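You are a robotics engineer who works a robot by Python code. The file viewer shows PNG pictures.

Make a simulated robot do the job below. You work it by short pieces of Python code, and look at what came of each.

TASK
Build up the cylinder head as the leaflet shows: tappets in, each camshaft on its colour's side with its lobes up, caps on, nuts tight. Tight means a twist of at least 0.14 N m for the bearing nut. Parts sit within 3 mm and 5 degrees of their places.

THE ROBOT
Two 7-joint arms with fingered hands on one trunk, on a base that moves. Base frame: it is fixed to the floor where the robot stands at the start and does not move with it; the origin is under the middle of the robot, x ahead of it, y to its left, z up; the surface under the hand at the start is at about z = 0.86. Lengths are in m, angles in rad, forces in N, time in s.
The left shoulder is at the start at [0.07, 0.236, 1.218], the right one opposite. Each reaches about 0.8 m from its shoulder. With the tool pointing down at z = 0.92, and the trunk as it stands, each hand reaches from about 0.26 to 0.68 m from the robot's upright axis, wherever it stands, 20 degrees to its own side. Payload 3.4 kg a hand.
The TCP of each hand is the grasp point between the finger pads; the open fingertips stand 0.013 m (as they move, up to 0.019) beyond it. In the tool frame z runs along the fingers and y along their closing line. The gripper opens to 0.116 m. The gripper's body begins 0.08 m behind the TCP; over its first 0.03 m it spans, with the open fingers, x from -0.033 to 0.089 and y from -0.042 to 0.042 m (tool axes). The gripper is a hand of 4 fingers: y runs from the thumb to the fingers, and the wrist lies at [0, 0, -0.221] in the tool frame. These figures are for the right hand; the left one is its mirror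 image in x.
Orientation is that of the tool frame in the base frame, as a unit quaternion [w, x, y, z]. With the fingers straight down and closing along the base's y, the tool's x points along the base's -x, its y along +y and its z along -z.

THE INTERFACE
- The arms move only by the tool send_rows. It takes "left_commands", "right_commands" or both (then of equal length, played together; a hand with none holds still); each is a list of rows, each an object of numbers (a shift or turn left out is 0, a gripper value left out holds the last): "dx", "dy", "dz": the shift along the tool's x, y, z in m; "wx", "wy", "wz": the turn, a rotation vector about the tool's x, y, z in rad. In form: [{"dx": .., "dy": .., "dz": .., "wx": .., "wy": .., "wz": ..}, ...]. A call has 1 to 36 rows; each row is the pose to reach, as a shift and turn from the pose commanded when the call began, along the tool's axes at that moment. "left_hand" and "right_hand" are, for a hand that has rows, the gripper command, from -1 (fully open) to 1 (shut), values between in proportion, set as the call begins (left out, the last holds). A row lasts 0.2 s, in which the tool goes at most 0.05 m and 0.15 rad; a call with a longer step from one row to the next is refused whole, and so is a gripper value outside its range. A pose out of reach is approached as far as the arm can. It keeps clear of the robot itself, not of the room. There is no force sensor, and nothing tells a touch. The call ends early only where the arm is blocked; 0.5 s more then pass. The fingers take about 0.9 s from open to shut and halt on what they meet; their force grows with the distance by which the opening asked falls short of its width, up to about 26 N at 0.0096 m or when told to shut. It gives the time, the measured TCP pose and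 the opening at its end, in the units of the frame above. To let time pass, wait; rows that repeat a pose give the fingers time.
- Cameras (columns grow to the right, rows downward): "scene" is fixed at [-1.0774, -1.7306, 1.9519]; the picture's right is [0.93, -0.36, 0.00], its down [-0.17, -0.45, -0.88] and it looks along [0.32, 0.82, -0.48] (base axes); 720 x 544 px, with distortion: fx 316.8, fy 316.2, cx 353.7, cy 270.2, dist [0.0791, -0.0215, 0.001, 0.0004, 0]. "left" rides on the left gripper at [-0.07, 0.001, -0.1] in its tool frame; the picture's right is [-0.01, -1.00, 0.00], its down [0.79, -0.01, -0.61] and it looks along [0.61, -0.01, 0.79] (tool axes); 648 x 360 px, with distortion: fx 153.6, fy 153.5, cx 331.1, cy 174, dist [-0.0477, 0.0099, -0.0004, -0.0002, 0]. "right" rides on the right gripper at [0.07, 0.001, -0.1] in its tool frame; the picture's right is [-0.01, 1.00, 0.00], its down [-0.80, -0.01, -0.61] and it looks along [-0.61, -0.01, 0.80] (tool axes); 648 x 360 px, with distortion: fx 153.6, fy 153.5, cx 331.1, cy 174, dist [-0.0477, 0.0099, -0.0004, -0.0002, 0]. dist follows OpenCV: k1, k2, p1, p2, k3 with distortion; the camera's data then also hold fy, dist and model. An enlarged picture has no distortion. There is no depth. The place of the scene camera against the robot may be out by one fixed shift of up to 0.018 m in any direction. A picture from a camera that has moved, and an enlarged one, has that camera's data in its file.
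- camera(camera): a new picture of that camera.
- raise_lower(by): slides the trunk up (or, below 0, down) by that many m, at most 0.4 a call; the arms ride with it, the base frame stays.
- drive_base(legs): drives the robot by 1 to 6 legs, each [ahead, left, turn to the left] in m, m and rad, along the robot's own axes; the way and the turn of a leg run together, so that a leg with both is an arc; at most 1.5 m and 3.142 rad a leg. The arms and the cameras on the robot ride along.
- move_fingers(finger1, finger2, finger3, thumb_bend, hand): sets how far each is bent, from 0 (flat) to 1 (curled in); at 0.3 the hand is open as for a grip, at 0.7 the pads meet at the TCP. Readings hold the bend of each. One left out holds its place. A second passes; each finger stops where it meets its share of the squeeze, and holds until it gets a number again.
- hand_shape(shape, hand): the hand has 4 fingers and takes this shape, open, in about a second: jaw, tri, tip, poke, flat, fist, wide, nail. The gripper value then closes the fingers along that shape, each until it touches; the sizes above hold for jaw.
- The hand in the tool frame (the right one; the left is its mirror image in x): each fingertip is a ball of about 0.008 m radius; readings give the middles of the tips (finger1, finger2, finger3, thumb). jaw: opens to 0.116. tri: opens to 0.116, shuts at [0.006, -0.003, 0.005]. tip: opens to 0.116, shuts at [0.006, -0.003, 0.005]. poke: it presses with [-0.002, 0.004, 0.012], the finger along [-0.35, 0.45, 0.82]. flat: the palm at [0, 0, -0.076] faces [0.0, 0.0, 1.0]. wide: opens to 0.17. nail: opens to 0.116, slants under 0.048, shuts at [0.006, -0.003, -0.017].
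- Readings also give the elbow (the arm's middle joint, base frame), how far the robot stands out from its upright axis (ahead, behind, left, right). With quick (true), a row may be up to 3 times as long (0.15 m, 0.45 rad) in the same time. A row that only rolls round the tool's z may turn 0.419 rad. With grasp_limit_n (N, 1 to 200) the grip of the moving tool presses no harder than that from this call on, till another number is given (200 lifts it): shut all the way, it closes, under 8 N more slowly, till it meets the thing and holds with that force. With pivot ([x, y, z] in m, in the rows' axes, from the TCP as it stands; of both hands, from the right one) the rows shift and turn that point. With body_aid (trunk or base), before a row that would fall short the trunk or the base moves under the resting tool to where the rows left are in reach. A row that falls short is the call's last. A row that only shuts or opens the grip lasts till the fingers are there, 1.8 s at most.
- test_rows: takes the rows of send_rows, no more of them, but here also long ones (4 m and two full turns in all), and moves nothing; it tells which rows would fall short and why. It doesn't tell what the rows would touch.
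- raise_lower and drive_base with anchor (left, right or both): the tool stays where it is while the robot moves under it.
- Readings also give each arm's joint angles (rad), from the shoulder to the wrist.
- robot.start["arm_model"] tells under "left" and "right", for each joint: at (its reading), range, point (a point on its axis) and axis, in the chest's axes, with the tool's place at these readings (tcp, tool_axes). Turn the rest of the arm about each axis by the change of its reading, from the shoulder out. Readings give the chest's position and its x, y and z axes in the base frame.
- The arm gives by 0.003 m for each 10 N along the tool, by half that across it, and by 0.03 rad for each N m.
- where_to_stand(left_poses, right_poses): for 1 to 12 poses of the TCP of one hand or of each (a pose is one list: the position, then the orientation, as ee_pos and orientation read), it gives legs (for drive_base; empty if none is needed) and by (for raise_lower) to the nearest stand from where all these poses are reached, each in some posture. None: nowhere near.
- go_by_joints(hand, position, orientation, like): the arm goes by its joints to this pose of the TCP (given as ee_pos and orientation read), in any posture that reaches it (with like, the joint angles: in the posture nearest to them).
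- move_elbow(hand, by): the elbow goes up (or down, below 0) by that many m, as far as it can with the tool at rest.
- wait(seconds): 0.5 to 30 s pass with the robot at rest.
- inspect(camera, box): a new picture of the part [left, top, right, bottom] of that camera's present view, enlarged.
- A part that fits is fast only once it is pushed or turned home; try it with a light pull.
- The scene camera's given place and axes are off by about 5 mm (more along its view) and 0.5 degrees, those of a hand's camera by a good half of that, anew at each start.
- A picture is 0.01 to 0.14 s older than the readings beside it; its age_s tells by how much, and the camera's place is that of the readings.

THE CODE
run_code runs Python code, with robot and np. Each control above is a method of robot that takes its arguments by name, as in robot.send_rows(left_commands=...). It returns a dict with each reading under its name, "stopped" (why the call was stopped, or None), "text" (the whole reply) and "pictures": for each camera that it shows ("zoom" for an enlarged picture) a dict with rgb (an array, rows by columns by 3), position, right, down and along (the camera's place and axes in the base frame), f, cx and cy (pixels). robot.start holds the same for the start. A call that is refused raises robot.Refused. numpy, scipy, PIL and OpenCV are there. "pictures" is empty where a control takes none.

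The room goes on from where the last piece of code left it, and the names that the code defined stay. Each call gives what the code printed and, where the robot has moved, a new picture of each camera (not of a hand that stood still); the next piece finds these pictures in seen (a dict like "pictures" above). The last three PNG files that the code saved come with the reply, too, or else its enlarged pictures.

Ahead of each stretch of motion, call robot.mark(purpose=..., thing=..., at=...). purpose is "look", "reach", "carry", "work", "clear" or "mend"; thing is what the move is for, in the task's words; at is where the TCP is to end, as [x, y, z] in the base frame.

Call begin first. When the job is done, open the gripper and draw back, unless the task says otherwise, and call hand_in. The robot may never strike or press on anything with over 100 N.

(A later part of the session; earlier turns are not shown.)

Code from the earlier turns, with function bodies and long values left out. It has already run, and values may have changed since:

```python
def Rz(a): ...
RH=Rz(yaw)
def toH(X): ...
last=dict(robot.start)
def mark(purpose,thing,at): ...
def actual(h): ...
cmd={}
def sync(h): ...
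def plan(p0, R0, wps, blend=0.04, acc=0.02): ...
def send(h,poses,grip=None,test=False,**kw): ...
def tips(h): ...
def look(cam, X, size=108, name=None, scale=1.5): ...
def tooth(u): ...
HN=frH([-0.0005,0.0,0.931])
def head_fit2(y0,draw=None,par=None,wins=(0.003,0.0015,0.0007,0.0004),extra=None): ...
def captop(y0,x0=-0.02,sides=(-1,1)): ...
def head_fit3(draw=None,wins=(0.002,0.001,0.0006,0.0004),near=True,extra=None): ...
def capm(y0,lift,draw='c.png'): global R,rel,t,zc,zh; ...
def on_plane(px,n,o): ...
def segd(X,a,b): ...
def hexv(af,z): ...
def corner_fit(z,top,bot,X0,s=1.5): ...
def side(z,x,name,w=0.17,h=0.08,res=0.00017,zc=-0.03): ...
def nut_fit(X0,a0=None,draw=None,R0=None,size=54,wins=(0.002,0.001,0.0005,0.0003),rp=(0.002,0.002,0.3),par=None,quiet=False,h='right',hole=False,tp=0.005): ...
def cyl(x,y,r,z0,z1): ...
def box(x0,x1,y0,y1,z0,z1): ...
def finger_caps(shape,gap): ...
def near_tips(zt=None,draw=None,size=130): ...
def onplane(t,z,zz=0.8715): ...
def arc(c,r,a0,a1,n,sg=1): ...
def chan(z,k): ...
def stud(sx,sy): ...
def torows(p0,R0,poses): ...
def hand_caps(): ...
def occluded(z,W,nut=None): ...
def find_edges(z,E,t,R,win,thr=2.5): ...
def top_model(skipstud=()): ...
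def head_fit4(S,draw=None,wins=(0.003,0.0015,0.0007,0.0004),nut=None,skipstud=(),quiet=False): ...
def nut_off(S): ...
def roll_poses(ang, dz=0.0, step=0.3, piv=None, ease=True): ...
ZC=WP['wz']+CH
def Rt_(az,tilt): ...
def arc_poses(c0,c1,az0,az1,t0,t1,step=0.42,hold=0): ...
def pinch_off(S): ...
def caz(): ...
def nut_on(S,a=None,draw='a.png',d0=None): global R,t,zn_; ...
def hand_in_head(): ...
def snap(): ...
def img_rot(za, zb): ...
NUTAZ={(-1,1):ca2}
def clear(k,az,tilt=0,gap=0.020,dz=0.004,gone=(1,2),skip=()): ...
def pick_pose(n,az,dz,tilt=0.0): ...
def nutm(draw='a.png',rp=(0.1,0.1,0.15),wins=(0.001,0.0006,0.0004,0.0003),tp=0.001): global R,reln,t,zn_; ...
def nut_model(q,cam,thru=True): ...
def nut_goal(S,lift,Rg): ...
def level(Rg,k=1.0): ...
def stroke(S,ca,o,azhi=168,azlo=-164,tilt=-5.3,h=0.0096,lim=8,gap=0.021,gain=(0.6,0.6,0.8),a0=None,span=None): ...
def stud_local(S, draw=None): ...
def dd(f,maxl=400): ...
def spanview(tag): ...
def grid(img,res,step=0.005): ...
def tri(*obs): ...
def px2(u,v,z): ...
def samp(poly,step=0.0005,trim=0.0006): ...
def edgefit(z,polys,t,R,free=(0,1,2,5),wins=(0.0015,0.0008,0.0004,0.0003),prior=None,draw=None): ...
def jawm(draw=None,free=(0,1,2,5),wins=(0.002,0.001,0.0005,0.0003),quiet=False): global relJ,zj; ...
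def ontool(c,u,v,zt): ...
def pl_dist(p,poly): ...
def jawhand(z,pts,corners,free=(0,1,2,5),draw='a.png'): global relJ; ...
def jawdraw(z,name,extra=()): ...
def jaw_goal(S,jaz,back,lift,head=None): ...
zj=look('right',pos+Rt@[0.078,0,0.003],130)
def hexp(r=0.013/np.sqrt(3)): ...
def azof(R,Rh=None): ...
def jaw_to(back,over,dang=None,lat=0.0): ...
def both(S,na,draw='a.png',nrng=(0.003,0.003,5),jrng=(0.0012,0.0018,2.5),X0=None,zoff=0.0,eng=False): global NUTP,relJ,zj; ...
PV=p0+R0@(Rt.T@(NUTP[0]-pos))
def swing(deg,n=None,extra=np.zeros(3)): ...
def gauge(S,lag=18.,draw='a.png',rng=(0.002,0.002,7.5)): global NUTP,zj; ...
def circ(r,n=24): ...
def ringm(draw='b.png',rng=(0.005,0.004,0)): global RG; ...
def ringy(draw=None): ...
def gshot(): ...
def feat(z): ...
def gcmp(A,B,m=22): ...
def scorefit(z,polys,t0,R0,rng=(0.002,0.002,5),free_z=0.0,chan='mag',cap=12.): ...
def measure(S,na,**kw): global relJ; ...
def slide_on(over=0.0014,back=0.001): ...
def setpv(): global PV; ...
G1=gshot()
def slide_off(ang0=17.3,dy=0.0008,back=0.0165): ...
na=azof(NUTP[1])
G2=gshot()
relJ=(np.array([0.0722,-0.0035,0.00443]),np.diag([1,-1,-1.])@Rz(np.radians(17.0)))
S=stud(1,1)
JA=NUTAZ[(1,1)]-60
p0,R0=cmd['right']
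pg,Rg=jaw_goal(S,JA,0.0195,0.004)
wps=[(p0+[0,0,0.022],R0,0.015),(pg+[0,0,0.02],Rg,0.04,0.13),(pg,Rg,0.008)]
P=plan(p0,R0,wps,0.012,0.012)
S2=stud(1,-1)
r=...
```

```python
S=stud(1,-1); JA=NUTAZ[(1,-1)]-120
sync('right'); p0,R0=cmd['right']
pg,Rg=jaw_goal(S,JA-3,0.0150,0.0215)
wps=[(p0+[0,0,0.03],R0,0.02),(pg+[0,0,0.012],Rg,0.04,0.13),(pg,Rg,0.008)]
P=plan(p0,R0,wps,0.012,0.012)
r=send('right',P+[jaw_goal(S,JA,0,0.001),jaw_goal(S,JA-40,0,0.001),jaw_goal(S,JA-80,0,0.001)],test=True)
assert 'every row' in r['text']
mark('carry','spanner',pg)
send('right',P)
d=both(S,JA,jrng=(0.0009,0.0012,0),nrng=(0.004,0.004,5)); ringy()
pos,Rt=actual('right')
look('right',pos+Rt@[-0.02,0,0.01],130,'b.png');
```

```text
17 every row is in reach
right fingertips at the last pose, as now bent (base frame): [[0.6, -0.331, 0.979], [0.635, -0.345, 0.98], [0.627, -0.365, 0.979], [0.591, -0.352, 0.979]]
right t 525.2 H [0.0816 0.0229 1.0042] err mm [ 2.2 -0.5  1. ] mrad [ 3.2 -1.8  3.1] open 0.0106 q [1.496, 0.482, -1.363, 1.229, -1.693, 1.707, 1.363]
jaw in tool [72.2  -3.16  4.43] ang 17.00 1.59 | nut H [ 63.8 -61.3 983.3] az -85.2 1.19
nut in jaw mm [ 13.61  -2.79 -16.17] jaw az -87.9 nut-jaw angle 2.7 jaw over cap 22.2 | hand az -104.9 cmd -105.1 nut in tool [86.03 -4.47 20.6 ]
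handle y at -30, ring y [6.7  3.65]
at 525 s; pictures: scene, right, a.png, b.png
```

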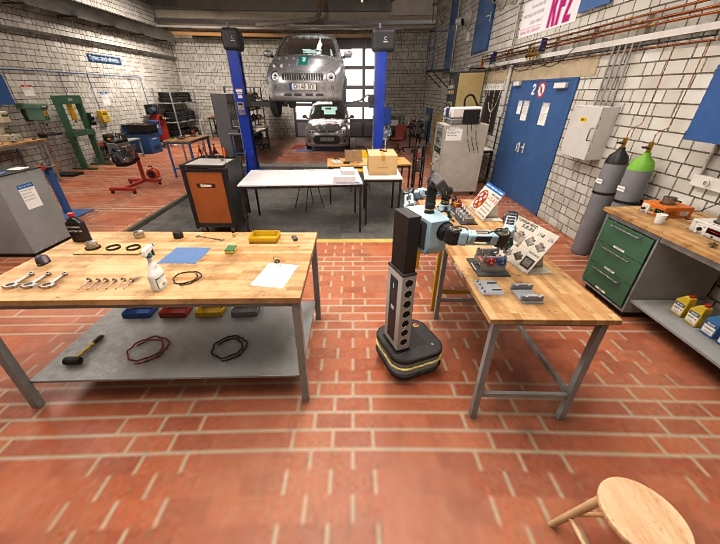

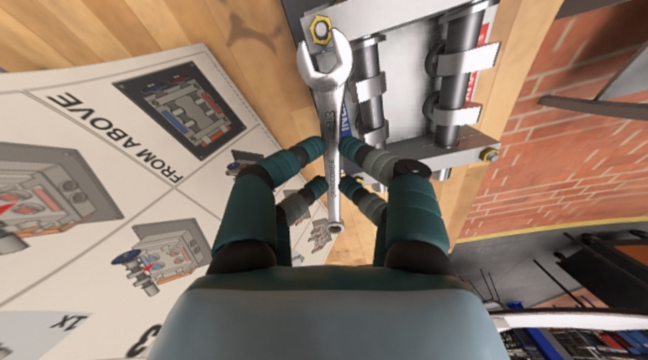

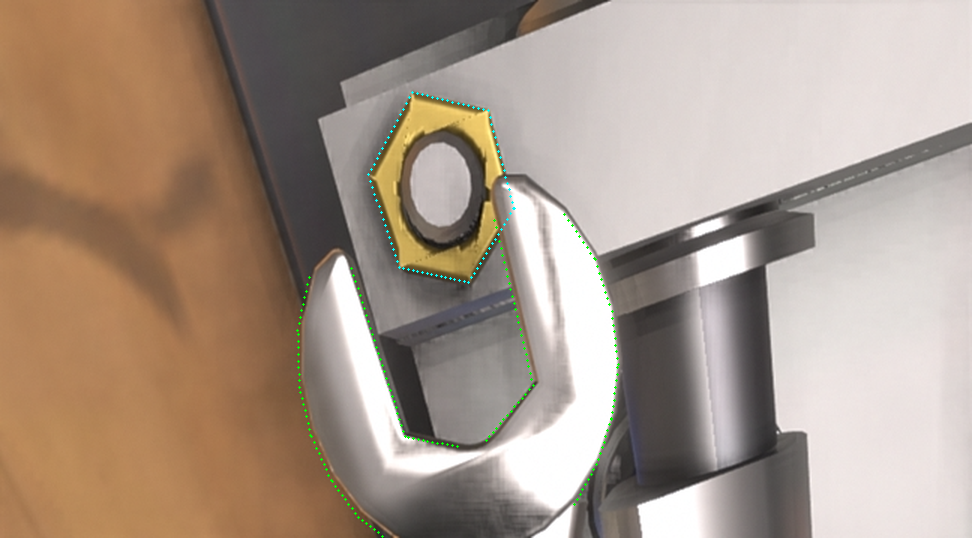

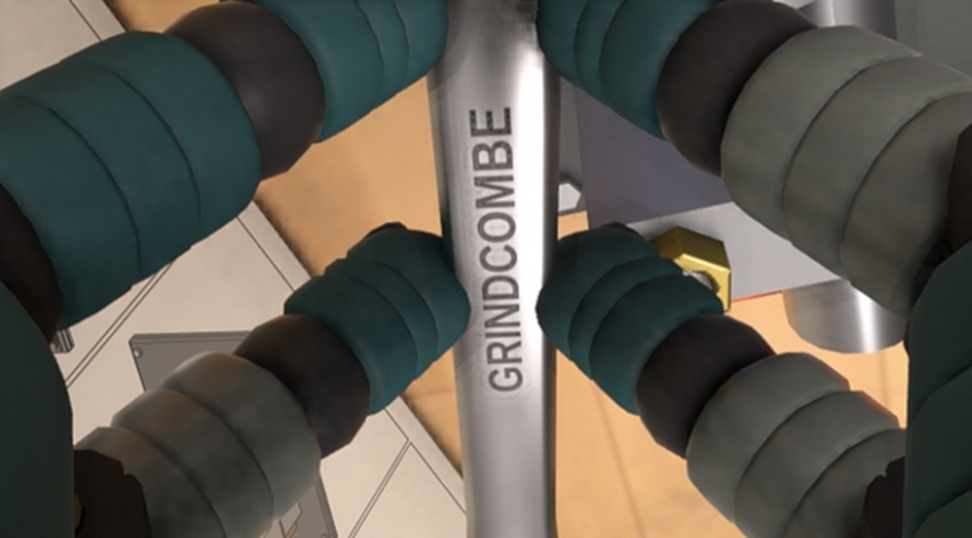

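```python
relJ=(relJ[0]+[0,0.0002,0],relJ[1])
pg,Rg=jaw_to(0.0155,0.004,dang=0.0)
p0,R0=cmd['right']
mark('carry','spanner',pg)
send('right',[(p0+(pg-p0)*np.array([u2,u2,u]),Rg) for u,u2 in ((0.15,0.4),(0.45,0.85),(0.75,1),(0.94,1),(1,1))])
d=both(S,JA,jrng=(0.0009,0.0009,0),nrng=(0.003,0.003,5))
pos,Rt=actual('right')
G0=gshot()
look('right',pos+Rt@[-0.02,0,0.01],130,'b.png');
```

```text
right t 526.6 H [0.0788 0.0237 0.984 ] err mm [ 2.1 -1.5 -0.9] mrad [ 3.3 -0.5  4.6] open 0.0106 q [1.464, 0.483, -1.375, 1.241, -1.709, 1.672, 1.372]
jaw in tool [72.25 -3.22  4.43] ang 17.00 1.67 | nut H [ 63.5 -62.2 983.3] az -85.2 1.29
nut in jaw mm [15.29 -0.47  3.93] jaw az -87.9 nut-jaw angle 2.7 jaw over cap 2.1 | hand az -104.9 cmd -105.1 nut in tool [87.01 -7.25  0.5 ]
at 527 s; pictures: scene, right, a.png, b.png
```

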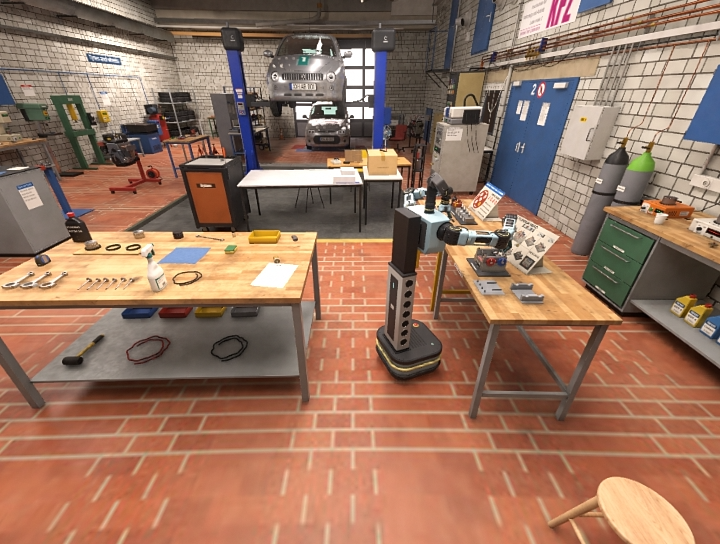

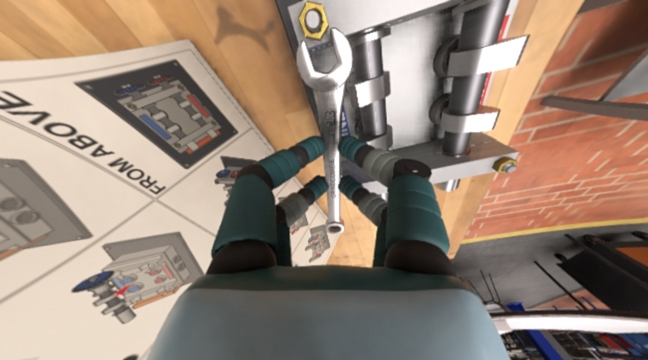

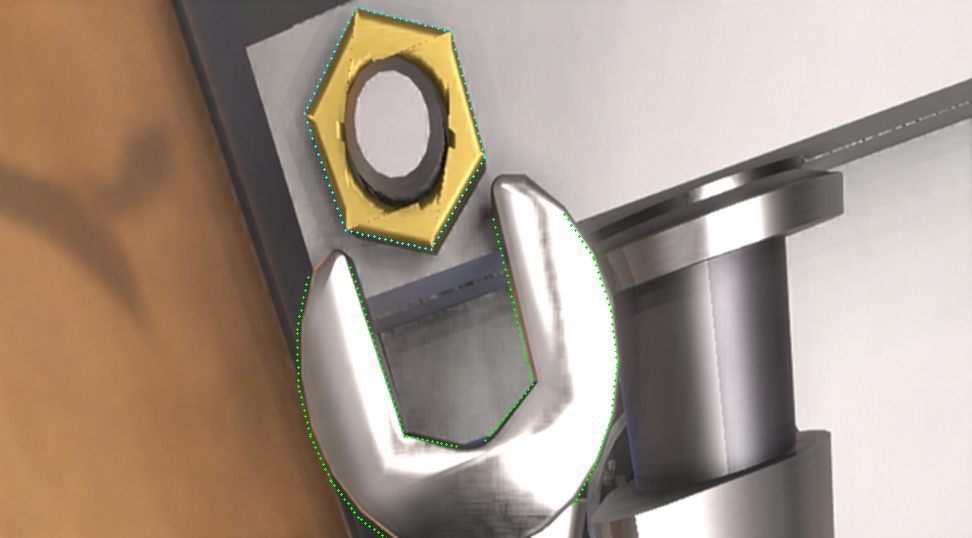

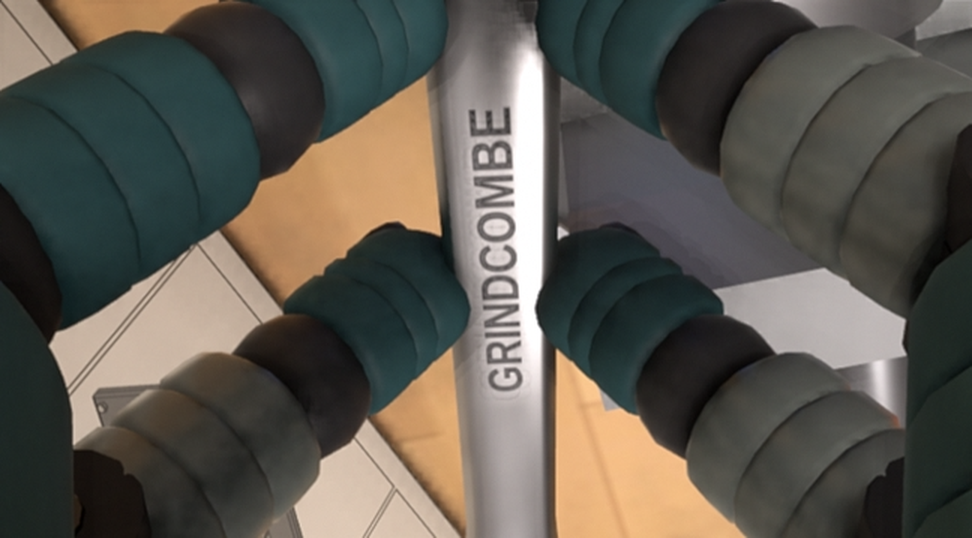

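```python
relJ=(relJ[0]+[0,0.0002,0],relJ[1])
P=[jaw_to(b_,ov,dang=da) for b_,ov,da in ((0.0149,0.0021,0.7),(0.0140,0.002,1.5),(0.012,0.0017,2.2),(0.0085,0.0013,2.4),(0.0048,0.001,2.4),(0.002,0.001,2.4),(0.001,0.001,2.4))]
mark('work','bearing nut',P[-1][0]); send('right',P)
lg=gauge(S,lag=17,rng=(0.004,0.003,5)); ringy(); tips('right')
G1=gshot(); gcmp(G0,G1);
```

```text
right t 528.2 H [0.0747 0.0114 0.9837] err mm [ 0.8 -0.1 -0.1] mrad [ 0.1  0.  -0.1] open 0.0106 q [1.457, 0.536, -1.374, 1.302, -1.703, 1.674, 1.34]
nut az -85.4 hand az -102.7 cmd -102.7 lag 17.3 nut in tool [73.83 -3.92  0.46] q 1.11 hand err(tool) [-0.1 -0.8  0.1] z 2.1
handle y at -30, ring y [2.35 3.85]
[[ 19.6  11.8   4.4]
 [-18.9  12.7   4.1]
 [-18.4  -8.8   3.6]
 [ 19.2 -10.6   4.1]] [0.67, 0.67, 0.69, 0.67] 0.0106
{'13': -0.17, 'nl': -0.09, 'nr': 0.0, 'combe': -0.03, 'grind': 0.03, 'fl': 0.03, 'fr': 0.01} {'13': (0.81, 0), 'nl': (0.87, 0), 'nr': (0.88, -1), 'combe': (0.92, 0), 'grind': (0.95, 0), 'fl': (0.83, 0), 'fr': (0.88, 0)}
pad shift near -0.063 far -0.003 mm -> torque index -3.7 | shaft near -0.105 far 0.014 index -4.4
at 528 s; pictures: scene, right, a.png
```

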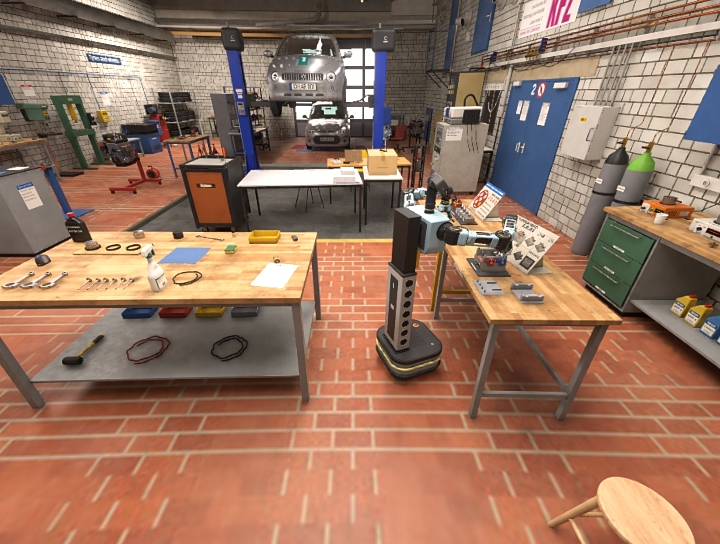

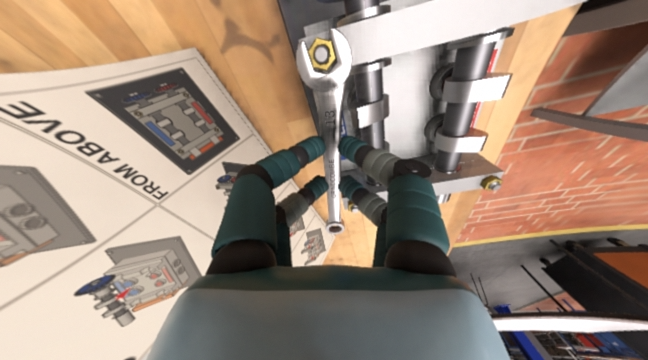

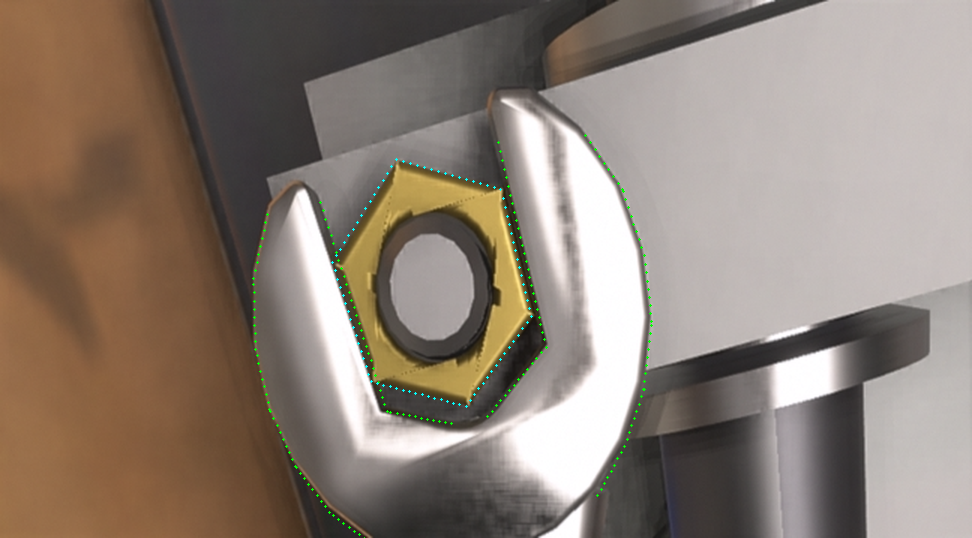

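```python
pos,Rt=actual('right')
z=look('right',NUTP[0],70,'a.png')
zs=look('scene',NUTP[0],60,'b.png')
```

```text
at 528 s; pictures: a.png, b.png
```

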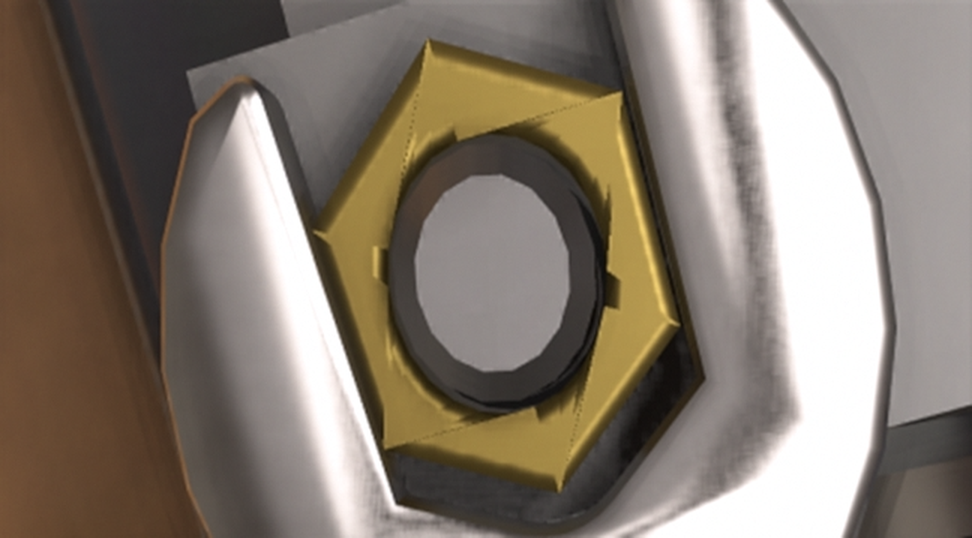

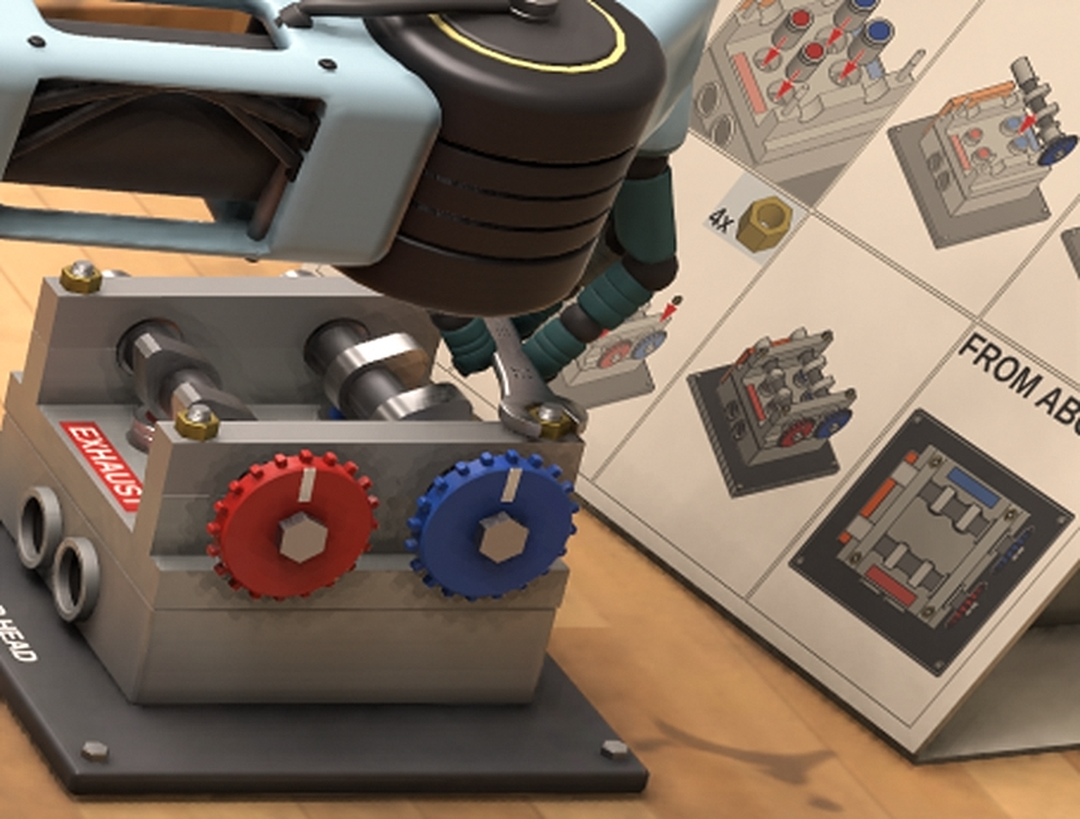

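```python
setpv()
REC=[]
def stage(deg,extra=np.zeros(3)):
    global lg,PV
    P=swing(deg,n=max(3,int(np.ceil(deg/4.5))+1),extra=extra); PV=PV+extra
    mark('work','bearing nut',P[-1][0]); send('right',P)
    pos,Rt=actual('right')
    global zj,NUTP
    zj=look('right',pos+Rt@[0.0745,0,0.003],130)
    X0=pos+Rt@[0.073,NY[0],0]; X0[2]=HN[2]+ZC+0.006
    tn,Rn,qn=scorefit(zj,[hexp()],X0,RH@Rz(np.radians(azof(Rt)+max(lg,19.5))),(0.002,0.003,5),0,'yel')
    NUTP=(tn,Rn); nt=Rt.T@(tn-pos); NY[0]=nt[1]; lg=(azof(Rn)-azof(Rt)+180)%360-180
    e=Rt.T@(pos-cmd['right'][0]); da=(azof(Rt)-caz()+180)%360-180
    print('nut az %.1f cmd %.1f hand-cmd %.2f lag %.1f nut in tool'%(azof(Rn),caz(),da,lg),np.round(nt*1000,2),'q',qn,'err y %.1f'%(e[1]*1000))
    ry=ringy(); g=gshot(); gcmp(G0,g)
    REC.append(dict(nut=azof(Rn),cmd=caz(),da=da,lag=lg,ny=nt[1],ey=e[1],ry=ry,g=g))
    jawdraw(zj,'a.png',[tn+samp(hexp(),0.0005,0)[0]@Rn.T])
NY=[-0.0039]
p0,R0=cmd['right']
stage(22,extra=np.array([0,0,-0.0008]))
stage(20)
```

```text
right t 530.0 H [0.1009 0.0004 0.9836] err mm [ 0.5 -1.1  0.5] mrad [ 0.  -1.3  4.6] open 0.0106 q [1.461, 0.51, -1.363, 1.175, -1.721, 1.67, 1.62]
nut az -104.3 cmd -124.7 hand-cmd 0.26 lag 20.2 nut in tool [73.61 -3.75  0.26] q 1.15 err y -1.1
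handle y at -30, ring y [2.35 4.1 ]
{'13': -0.21, 'nl': -0.03, 'nr': 0.0, 'combe': -0.0, 'grind': 0.14, 'fl': 0.15, 'fr': 0.03} {'13': (0.84, 1), 'nl': (0.85, 1), 'nr': (0.89, -1), 'combe': (0.84, 0), 'grind': (0.84, -1), 'fl': (0.79, 1), 'fr': (0.81, 0)}
pad shift near -0.091 far 0.011 mm -> torque index -3.9 | shaft near -0.104 far 0.100 index 3.7
right t 531.9 H [ 0.1199 -0.0144  0.9834] err mm [0.4 1.2 0.3] mrad [ 0.1 -7.7  3.5] open 0.0101 q [1.461, 0.517, -1.351, 1.107, -1.737, 1.669, 1.894]
nut az -123.6 cmd -144.7 hand-cmd 0.20 lag 20.9 nut in tool [73.49 -4.64 -0.32] q 0.96 err y 0.8
handle y at -30, ring y [2.5  4.45]
{'13': -0.84, 'nl': -0.36, 'nr': -0.38, 'combe': -0.3, 'grind': 0.02, 'fl': -0.02, 'fr': -0.1} {'13': (0.81, 0), 'nl': (0.81, 0), 'nr': (0.88, 1), 'combe': (0.68, -1), 'grind': (0.79, -1), 'fl': (0.69, -1), 'fr': (0.77, 0)}
pad shift near -0.201 far -0.011 mm -> torque index -11.8 | shaft near -0.570 far -0.069 index -37.2
at 532 s; pictures: scene, right, a.png
```

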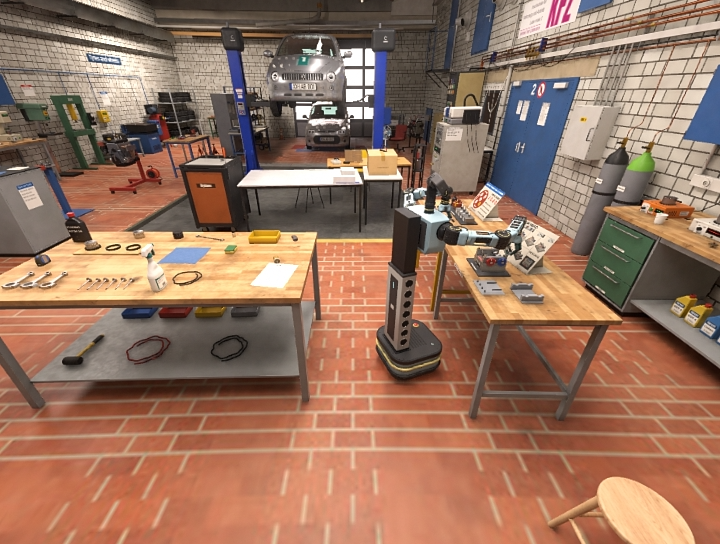

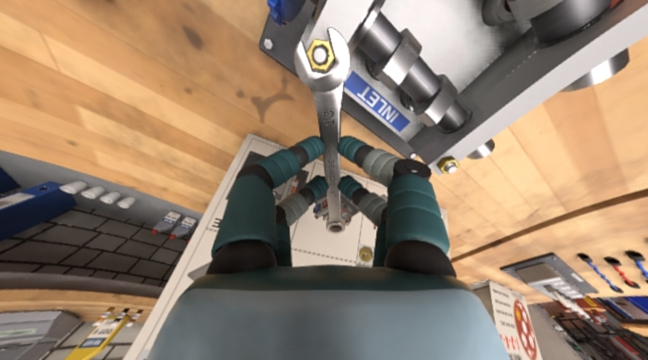

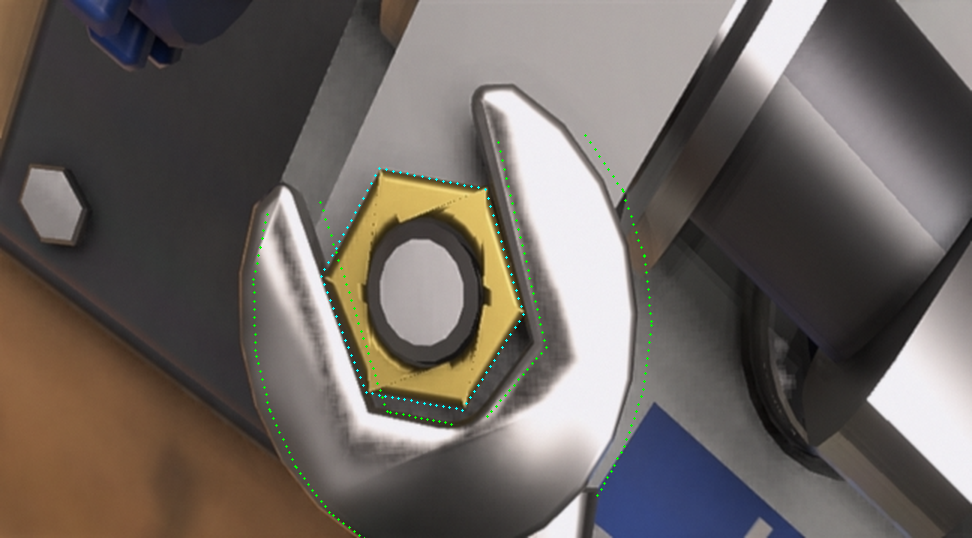

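```python
stage(20)
if lg<23: stage(18)
```

```text
right t 533.5 H [ 0.1319 -0.0366  0.984 ] err mm [0.1 1.6 1. ] mrad [-0.6 -0.5 13.1] open 0.0101 q [1.456, 0.545, -1.337, 1.073, -1.74, 1.672, 2.169]
nut az -142.6 cmd -164.7 hand-cmd 0.75 lag 21.4 nut in tool [73.53 -5.49  0.77] q 1.14 err y 1.5
handle y at -30, ring y [6.  5.6]
{'13': -1.28, 'nl': -0.45, 'nr': -0.48, 'combe': -0.23, 'grind': 0.53, 'fl': 0.31, 'fr': 0.12} {'13': (0.75, 1), 'nl': (0.79, 1), 'nr': (0.88, 1), 'combe': (0.55, -1), 'grind': (0.72, -2), 'fl': (0.66, 0), 'fr': (0.74, 0)}
pad shift near -0.273 far 0.088 mm -> torque index -6.7 | shaft near -0.737 far 0.305 index -11.7
right t 535.1 H [ 0.1353 -0.0571  0.9847] err mm [-0.2  4.   1.6] mrad [ 8.2 -4.  14. ] open 0.0099 q [1.44, 0.613, -1.316, 1.119, -1.744, 1.672, 2.459]
nut az -157.9 cmd 177.3 hand-cmd 0.80 lag 24.0 nut in tool [73.23 -6.98  1.1 ] q 1.15 err y 4.0
handle y at -30, ring y [0.55 8.65]
{'13': -1.92, 'nl': -0.34, 'nr': -0.34, 'combe': 0.39, 'grind': 1.61, 'fl': 1.45, 'fr': 1.29} {'13': (0.64, 2), 'nl': (0.82, 3), 'nr': (0.87, 0), 'combe': (0.44, -1), 'grind': (0.59, -2), 'fl': (0.72, 1), 'fr': (0.76, -2)}
pad shift near -0.445 far -0.096 mm -> torque index -32.8 | shaft near -0.787 far 1.274 index 74.7
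at 535 s; pictures: scene, right, a.png
```

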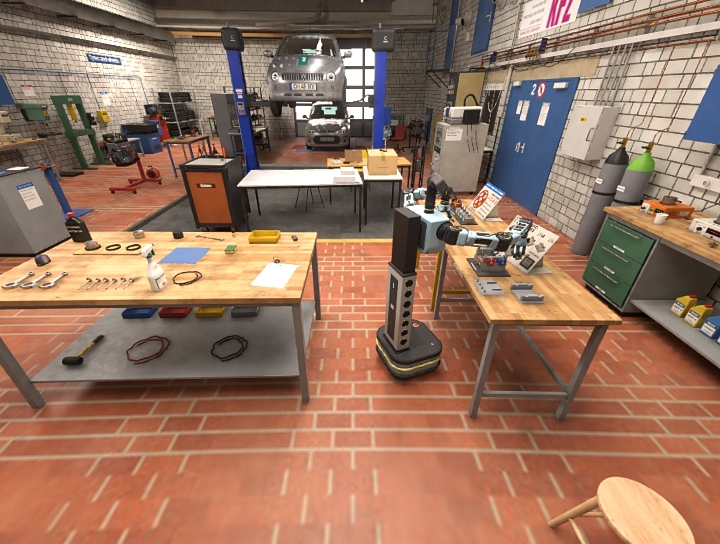

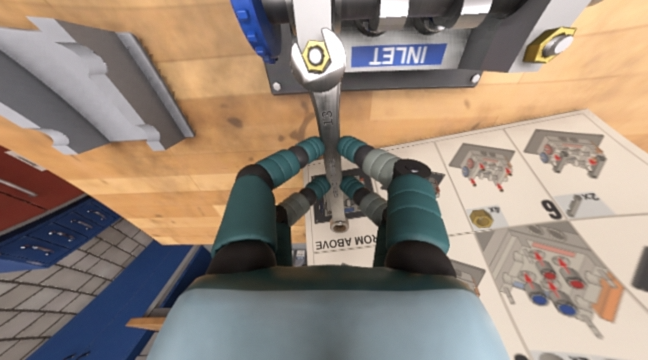

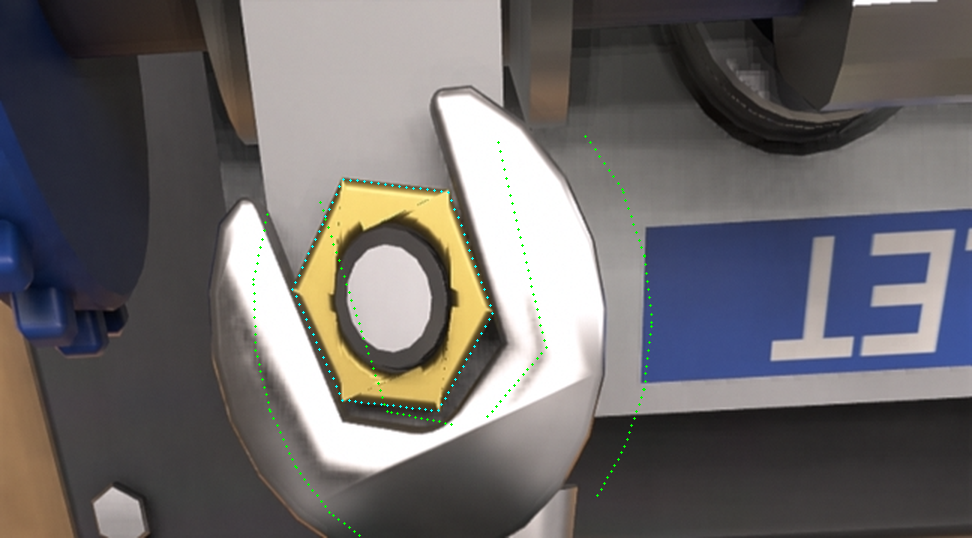

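```python
def lift_off(ang0=17.7,dy=0.0008,up=0.022):
    p0,R0=cmd['right']; da=(azof(NUTP[1])-ang0-caz()+30)%60-30
    def at(u):
        Q=Rz(np.radians(da*u)); return PV+Q@(p0-PV)+Q@R0[:,1]*dy*u,Q@R0
    p1,R1=at(1)
    P=[at(0.35),at(0.8),at(1)]+[(p1+[0,0,up*u],R1) for u in (0.06,0.2,0.45,0.78,1.0)]
    mark('clear','bearing nut',P[-1][0]); print('ease',da); send('right',P)
na=azof(NUTP[1])
lift_off()
relJ=(np.array([0.0722,-0.0040,0.00443]),np.diag([1,-1,-1.])@Rz(np.radians(17.8)))
ry=ringy('b.png'); d=both(S,na+1.5,jrng=(0.0009,0.0021,0)); tips('right')
g=gshot(); gcmp(g,REC[-1]['g']);
```

```text
ease 7.085653471058208
right t 537.3 H [ 0.1359 -0.0506  1.0063] err mm [1.1 0.6 1.2] mrad [ 6.1 -0.6  0.4] open 0.0101 q [1.482, 0.579, -1.311, 1.087, -1.735, 1.714, 2.349]
handle y at -30, ring y [-2.75  2.45]
jaw in tool [72.57 -3.21  4.43] ang 17.80 1.67 | nut H [ 61.9 -60.1 983.3] az -157.1 1.5
nut in jaw mm [  2.12   0.09 -18.5 ] jaw az -157.8 nut-jaw angle 0.7 jaw over cap 24.5 | hand az -175.6 cmd -175.6 nut in tool [74.56 -3.94 22.93]
[[ 19.6  11.8   4.4]
 [-19.3  12.    3. ]
 [-19.3  -9.7   5.1]
 [ 18.7 -10.9   3.3]] [0.68, 0.68, 0.69, 0.67] 0.0101
{'13': -1.53, 'nl': 0.01, 'nr': -0.12, 'combe': 1.2, 'grind': 2.93, 'fl': 1.85, 'fr': 1.88} {'13': (0.73, 4), 'nl': (0.84, 6), 'nr': (0.9, 1), 'combe': (0.55, 1), 'grind': (0.67, 0), 'fl': (0.71, 3), 'fr': (0.76, -3)}
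pad shift near -0.097 far 0.563 mm -> torque index 46.5 | shaft near -0.151 far 2.428 index 215.2
at 537 s; pictures: scene, right, b.png, a.png
```

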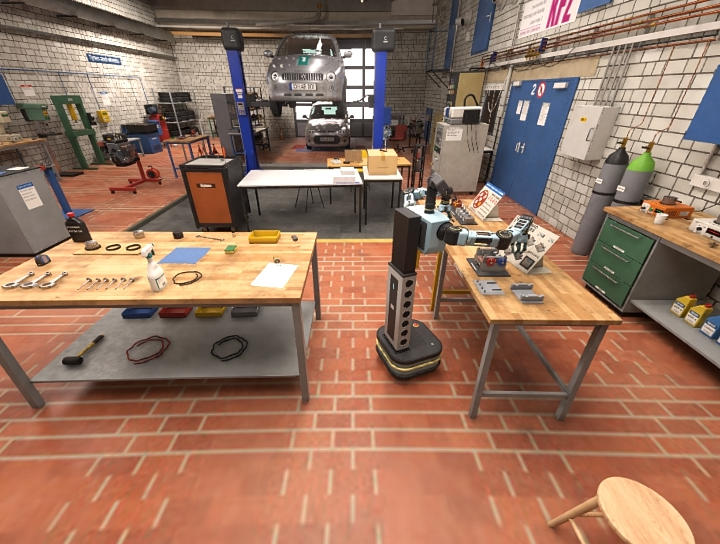

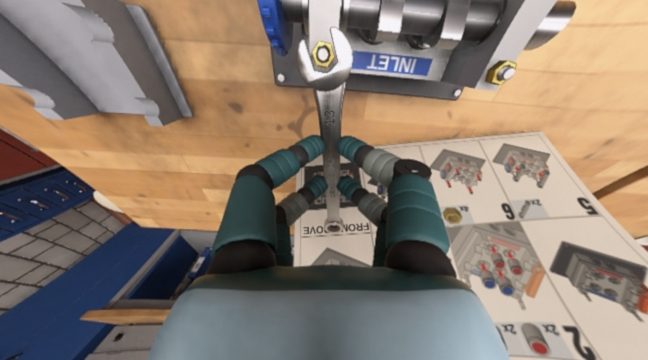

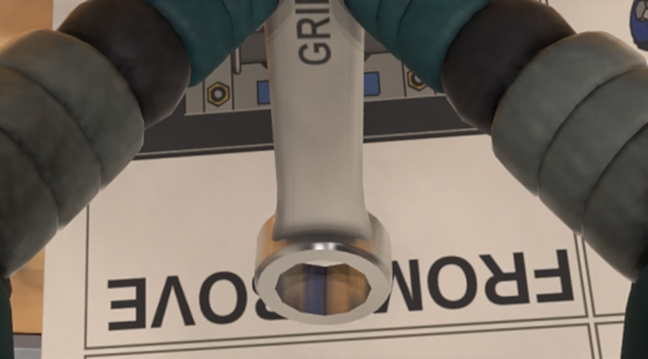

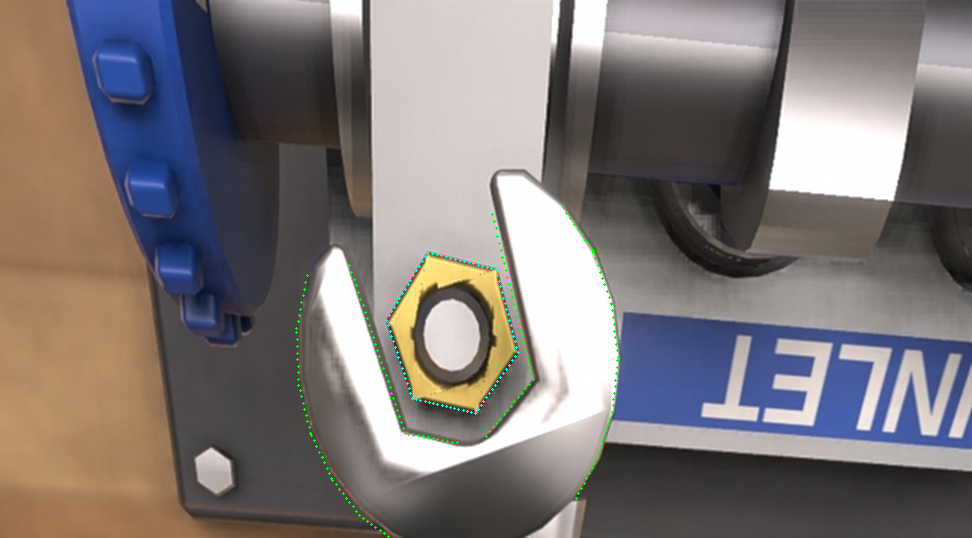

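```python
NUTAZ[(1,-1)]=azof(NUTP[1])%60
relJ=(np.array([0.0725,-0.0030,0.00443]),np.diag([1,-1,-1.])@Rz(np.radians(16.7)))
S=stud(1,1); JA=NUTAZ[(1,1)]-60
sync('right'); p0,R0=cmd['right']
pg,Rg=jaw_goal(S,JA,0.0185,0.014)
wps=[((p0+pg)/2+[0,0,0.012],Rt_(-116,0),0.04,0.14),(pg+[0,0,0.008],Rg,0.04,0.14),(pg,Rg,0.008)]
P=plan(p0,R0,wps,0.012,0.012)
for p,R in P[::2]:
    e1=toH(p+R@[0.085,0,0.005]); e2=toH(p+R@[-0.092,0,0.005]); print(np.round(toH(p),3),np.round(e1,3),np.round(e2,3))
r=send('right',P+[jaw_goal(S,JA,0,0.001),jaw_goal(S,JA-40,0,0.001),jaw_goal(S,JA-65,0,0.001)],test=True)
assert 'every row' in r['text']
mark('carry','spanner',pg)
send('right',P)
d=both(S,JA,jrng=(0.0009,0.0012,0),nrng=(0.004,0.004,5)); ringy()
```

```text
[ 0.135 -0.049  1.006] [ 0.05  -0.057  1.001] [ 0.226 -0.04   1.002]
[ 0.127 -0.037  1.007] [ 0.044 -0.056  1.002] [ 0.216 -0.016  1.002]
[ 0.111 -0.015  1.009] [ 0.035 -0.054  1.004] [0.192 0.028 1.004]
[0.094 0.009 1.011] [ 0.032 -0.049  1.006] [0.161 0.072 1.006]
[0.077 0.033 1.012] [ 0.033 -0.04   1.007] [0.125 0.112 1.007]
[0.06  0.057 1.011] [ 0.037 -0.025  1.006] [0.085 0.145 1.006]
[0.044 0.081 1.009] [ 0.043 -0.004  1.004] [0.044 0.173 1.004]
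[0.027 0.105 1.007] [0.049 0.023 1.002] [0.002 0.194 1.002]
[0.013 0.125 1.004] [0.053 0.05  0.999] [-0.031  0.206  0.999]
[0.007 0.133 1.001] [0.054 0.062 0.996] [-0.043  0.21   0.996]
23 every row is in reach
right fingertips at the last pose, as now bent (base frame): [[0.622, -0.164, 0.978], [0.652, -0.141, 0.979], [0.665, -0.158, 0.977], [0.636, -0.182, 0.978]]
right t 541.9 H [0.0068 0.1316 0.9942] err mm [-0.2 -1.3 -1.5] mrad [-5.2  2.4  0.2] open 0.0101 q [1.501, 0.187, -1.407, 1.159, -1.695, 1.684, 0.749]
jaw in tool [72.19 -3.46  4.43] ang 16.70 1.6 | nut H [ 63.5  61.5 983.3] az -38.9 1.28
nut in jaw mm [18.32  0.23 -6.75] jaw az -40.0 nut-jaw angle 1.1 jaw over cap 12.7 | hand az -56.7 cmd -56.7 nut in tool [89.68 -8.94 11.18]
handle y at -30, ring y [1.55 2.75]
at 542 s; pictures: scene, right, a.png
```

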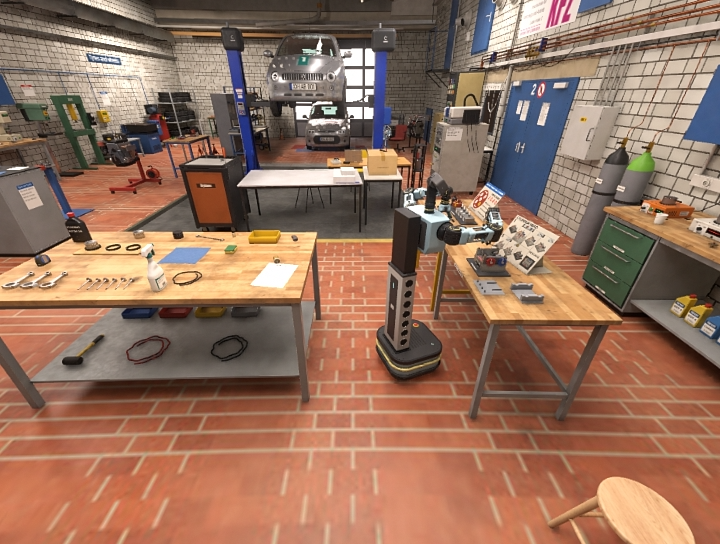

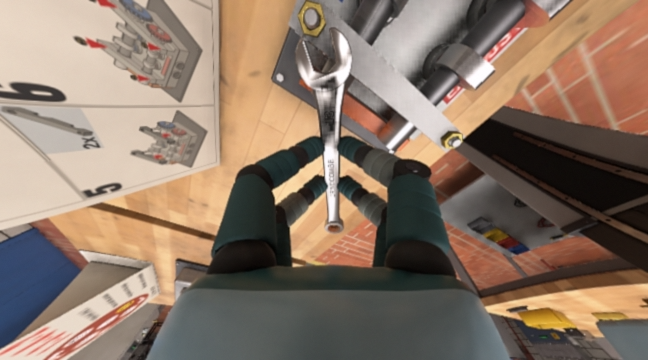

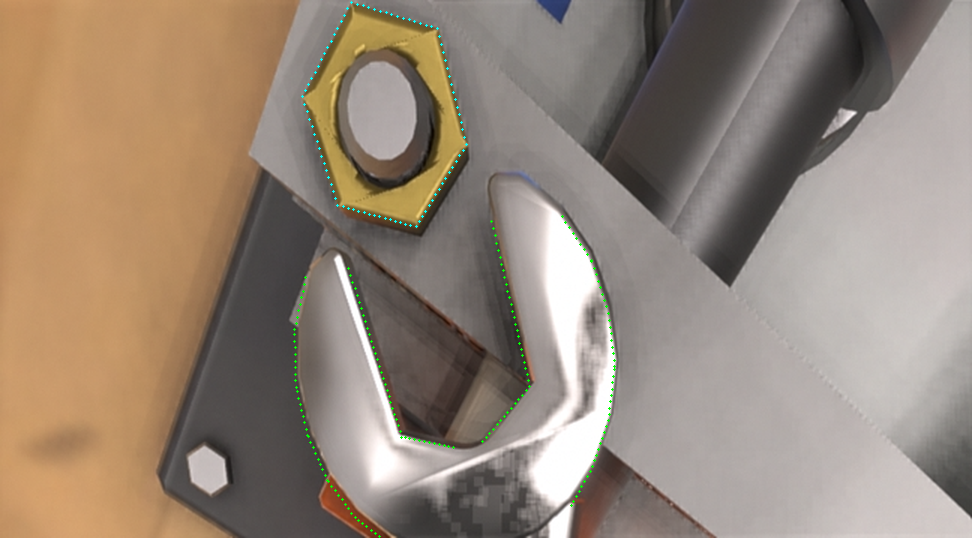

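```python
relJ=(relJ[0]+[0,0.00015,0],relJ[1])
pg,Rg=jaw_to(0.016,0.0012)
p0,R0=cmd['right']
mark('carry','spanner',pg)
send('right',[(p0+(pg-p0)*u,Rg) for u in (0.2,0.6,0.9,1)])
d=both(S,JA,jrng=(0.0009,0.0009,0),nrng=(0.003,0.003,5),draw='c.png')
G0=gshot(); ry0=ringy()
relJ=(relJ[0]+[0,0.00015,0],relJ[1])
if abs(d[1])<0.0015 and d[0]>0.0145:
    P=[jaw_to(b_,0.0012) for b_ in (0.015,0.014,0.012,0.0085,0.0048,0.002,0.0008)]
    mark('work','bearing nut',P[-1][0]); send('right',P)
    lg=gauge(S,lag=16.7,rng=(0.004,0.003,5)); tips('right')
```

```text
right t 543.1 H [0.0072 0.1304 0.9827] err mm [-0.6 -0.1 -1.4] mrad [-7.3  1.2  1.5] open 0.0101 q [1.484, 0.197, -1.419, 1.171, -1.705, 1.667, 0.73]
jaw in tool [72.3  -3.49  4.43] ang 16.70 1.62 | nut H [ 63.7  62.4 983.3] az -38.6 1.27
nut in jaw mm [16.42 -0.08  4.51] jaw az -38.8 nut-jaw angle 0.2 jaw over cap 1.4 | hand az -55.5 cmd -55.6 nut in tool [88.05 -8.13 -0.08]
handle y at -30, ring y [1.6 2.8]
right t 545.1 H [0.0188 0.1221 0.9832] err mm [-1.   1.5 -0.7] mrad [-6.2  1.4 -1.4] open 0.0101 q [1.485, 0.22, -1.417, 1.157, -1.703, 1.663, 0.693]
nut az -38.8 hand az -55.5 cmd -55.4 lag 16.7 nut in tool [73.32 -3.66  0.26] q 1.28 hand err(tool) [-1.8 -0.1  0.7] z 1.6
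[[ 19.6  11.8   4.4]
 [-19.3  12.    3. ]
 [-18.8 -10.2   4.2]
 [ 17.4 -11.3   4. ]] [0.68, 0.68, 0.69, 0.67] 0.0101
at 545 s; pictures: scene, right, c.png, a.png
```

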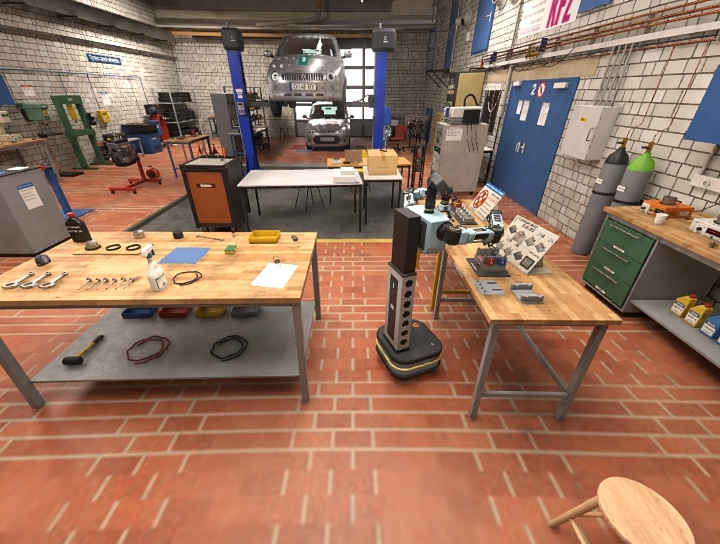

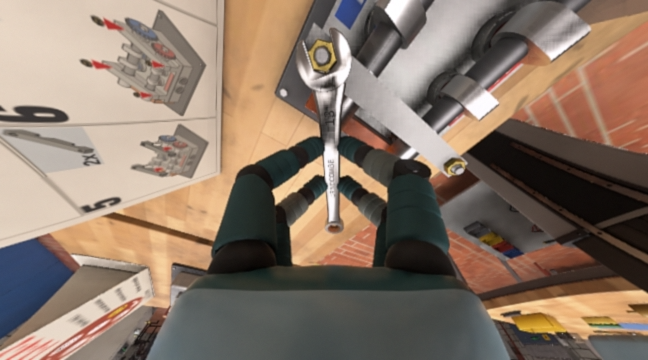

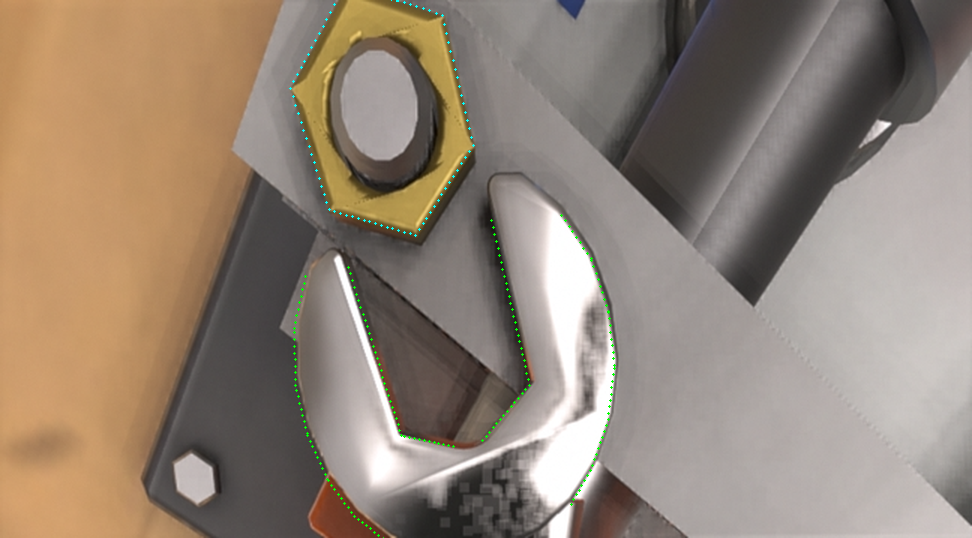

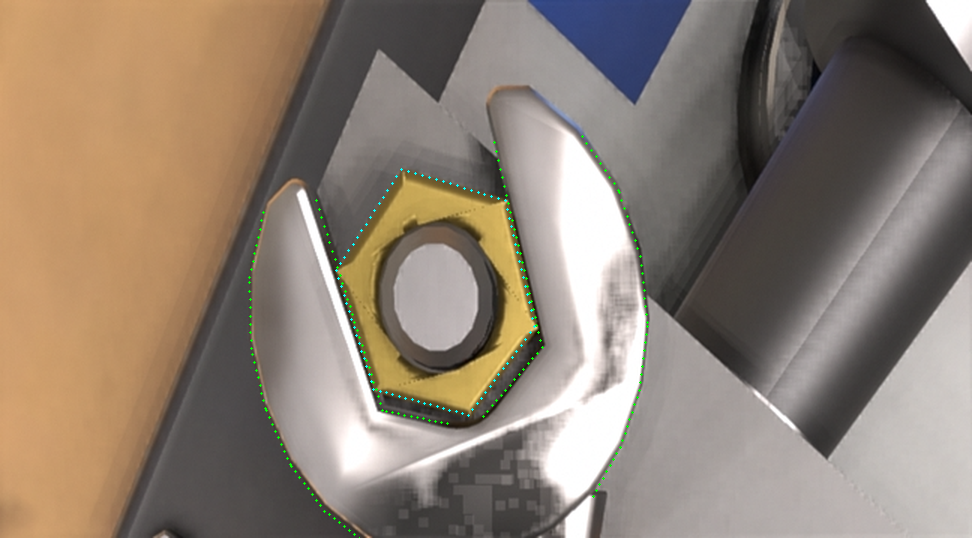

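```python
setpv(); NY=[-0.0048]; REC=[]
stage(52)
print(last['right_joint angles'])
for a in (10,15,20):
    r=send('right',swing(a),test=True)
```

```text
right t 548.1 H [0.0818 0.1342 0.9832] err mm [-1.   0.8 -0.8] mrad [-1.7  1.   1.2] open 0.0104 q [1.529, -0.033, -1.405, 0.557, -1.735, 1.623, 1.255]
nut az -87.1 cmd -107.4 hand-cmd 0.07 lag 20.2 nut in tool [73.64 -3.37  0.07] q 1.14 err y 1.2
handle y at -30, ring y [-2.55  3.35]
{'13': 0.35, 'nl': 0.12, 'nr': 0.21, 'combe': 0.43, 'grind': 0.5, 'fl': 0.4, 'fr': 0.29} {'13': (0.52, -4), 'nl': (0.69, -5), 'nr': (0.7, 1), 'combe': (0.83, -2), 'grind': (0.79, 0), 'fl': (0.77, 2), 'fr': (0.75, 0)}
pad shift near 0.229 far 0.137 mm -> torque index 25.0 | shaft near 0.394 far 0.481 index 65.5
[1.529, -0.033, -1.405, 0.557, -1.735, 1.623, 1.255]
5 every row is in reach
right fingertips at the last pose, as now bent (base frame): [[0.619, -0.16, 0.979], [0.647, -0.134, 0.98], [0.662, -0.152, 0.979], [0.635, -0.178, 0.979]]
6 every row is in reach
right fingertips at the last pose, as now bent (base frame): [[0.623, -0.163, 0.979], [0.653, -0.14, 0.98], [0.667, -0.158, 0.979], [0.637, -0.182, 0.979]]
8 right hand would fall short: row 7, 8 (row 7: the arm is stretched; short by 0.005 m and 0.052 rad; no clear posture reaches the last pose from here; it does with the base 0.1 m ahead and 0.0 to the left; it does with the tool turned by [0.14, -0.227, 0.0] rad about the base axes; with body_aid the robot looks for a place from which the rows are in reach)
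right fingertips at the last pose, as now bent (base frame): [[0.627, -0.166, 0.979], [0.659, -0.146, 0.98], [0.671, -0.165, 0.979], [0.639, -0.186, 0.979]]
at 548 s; pictures: scene, right, a.png
```

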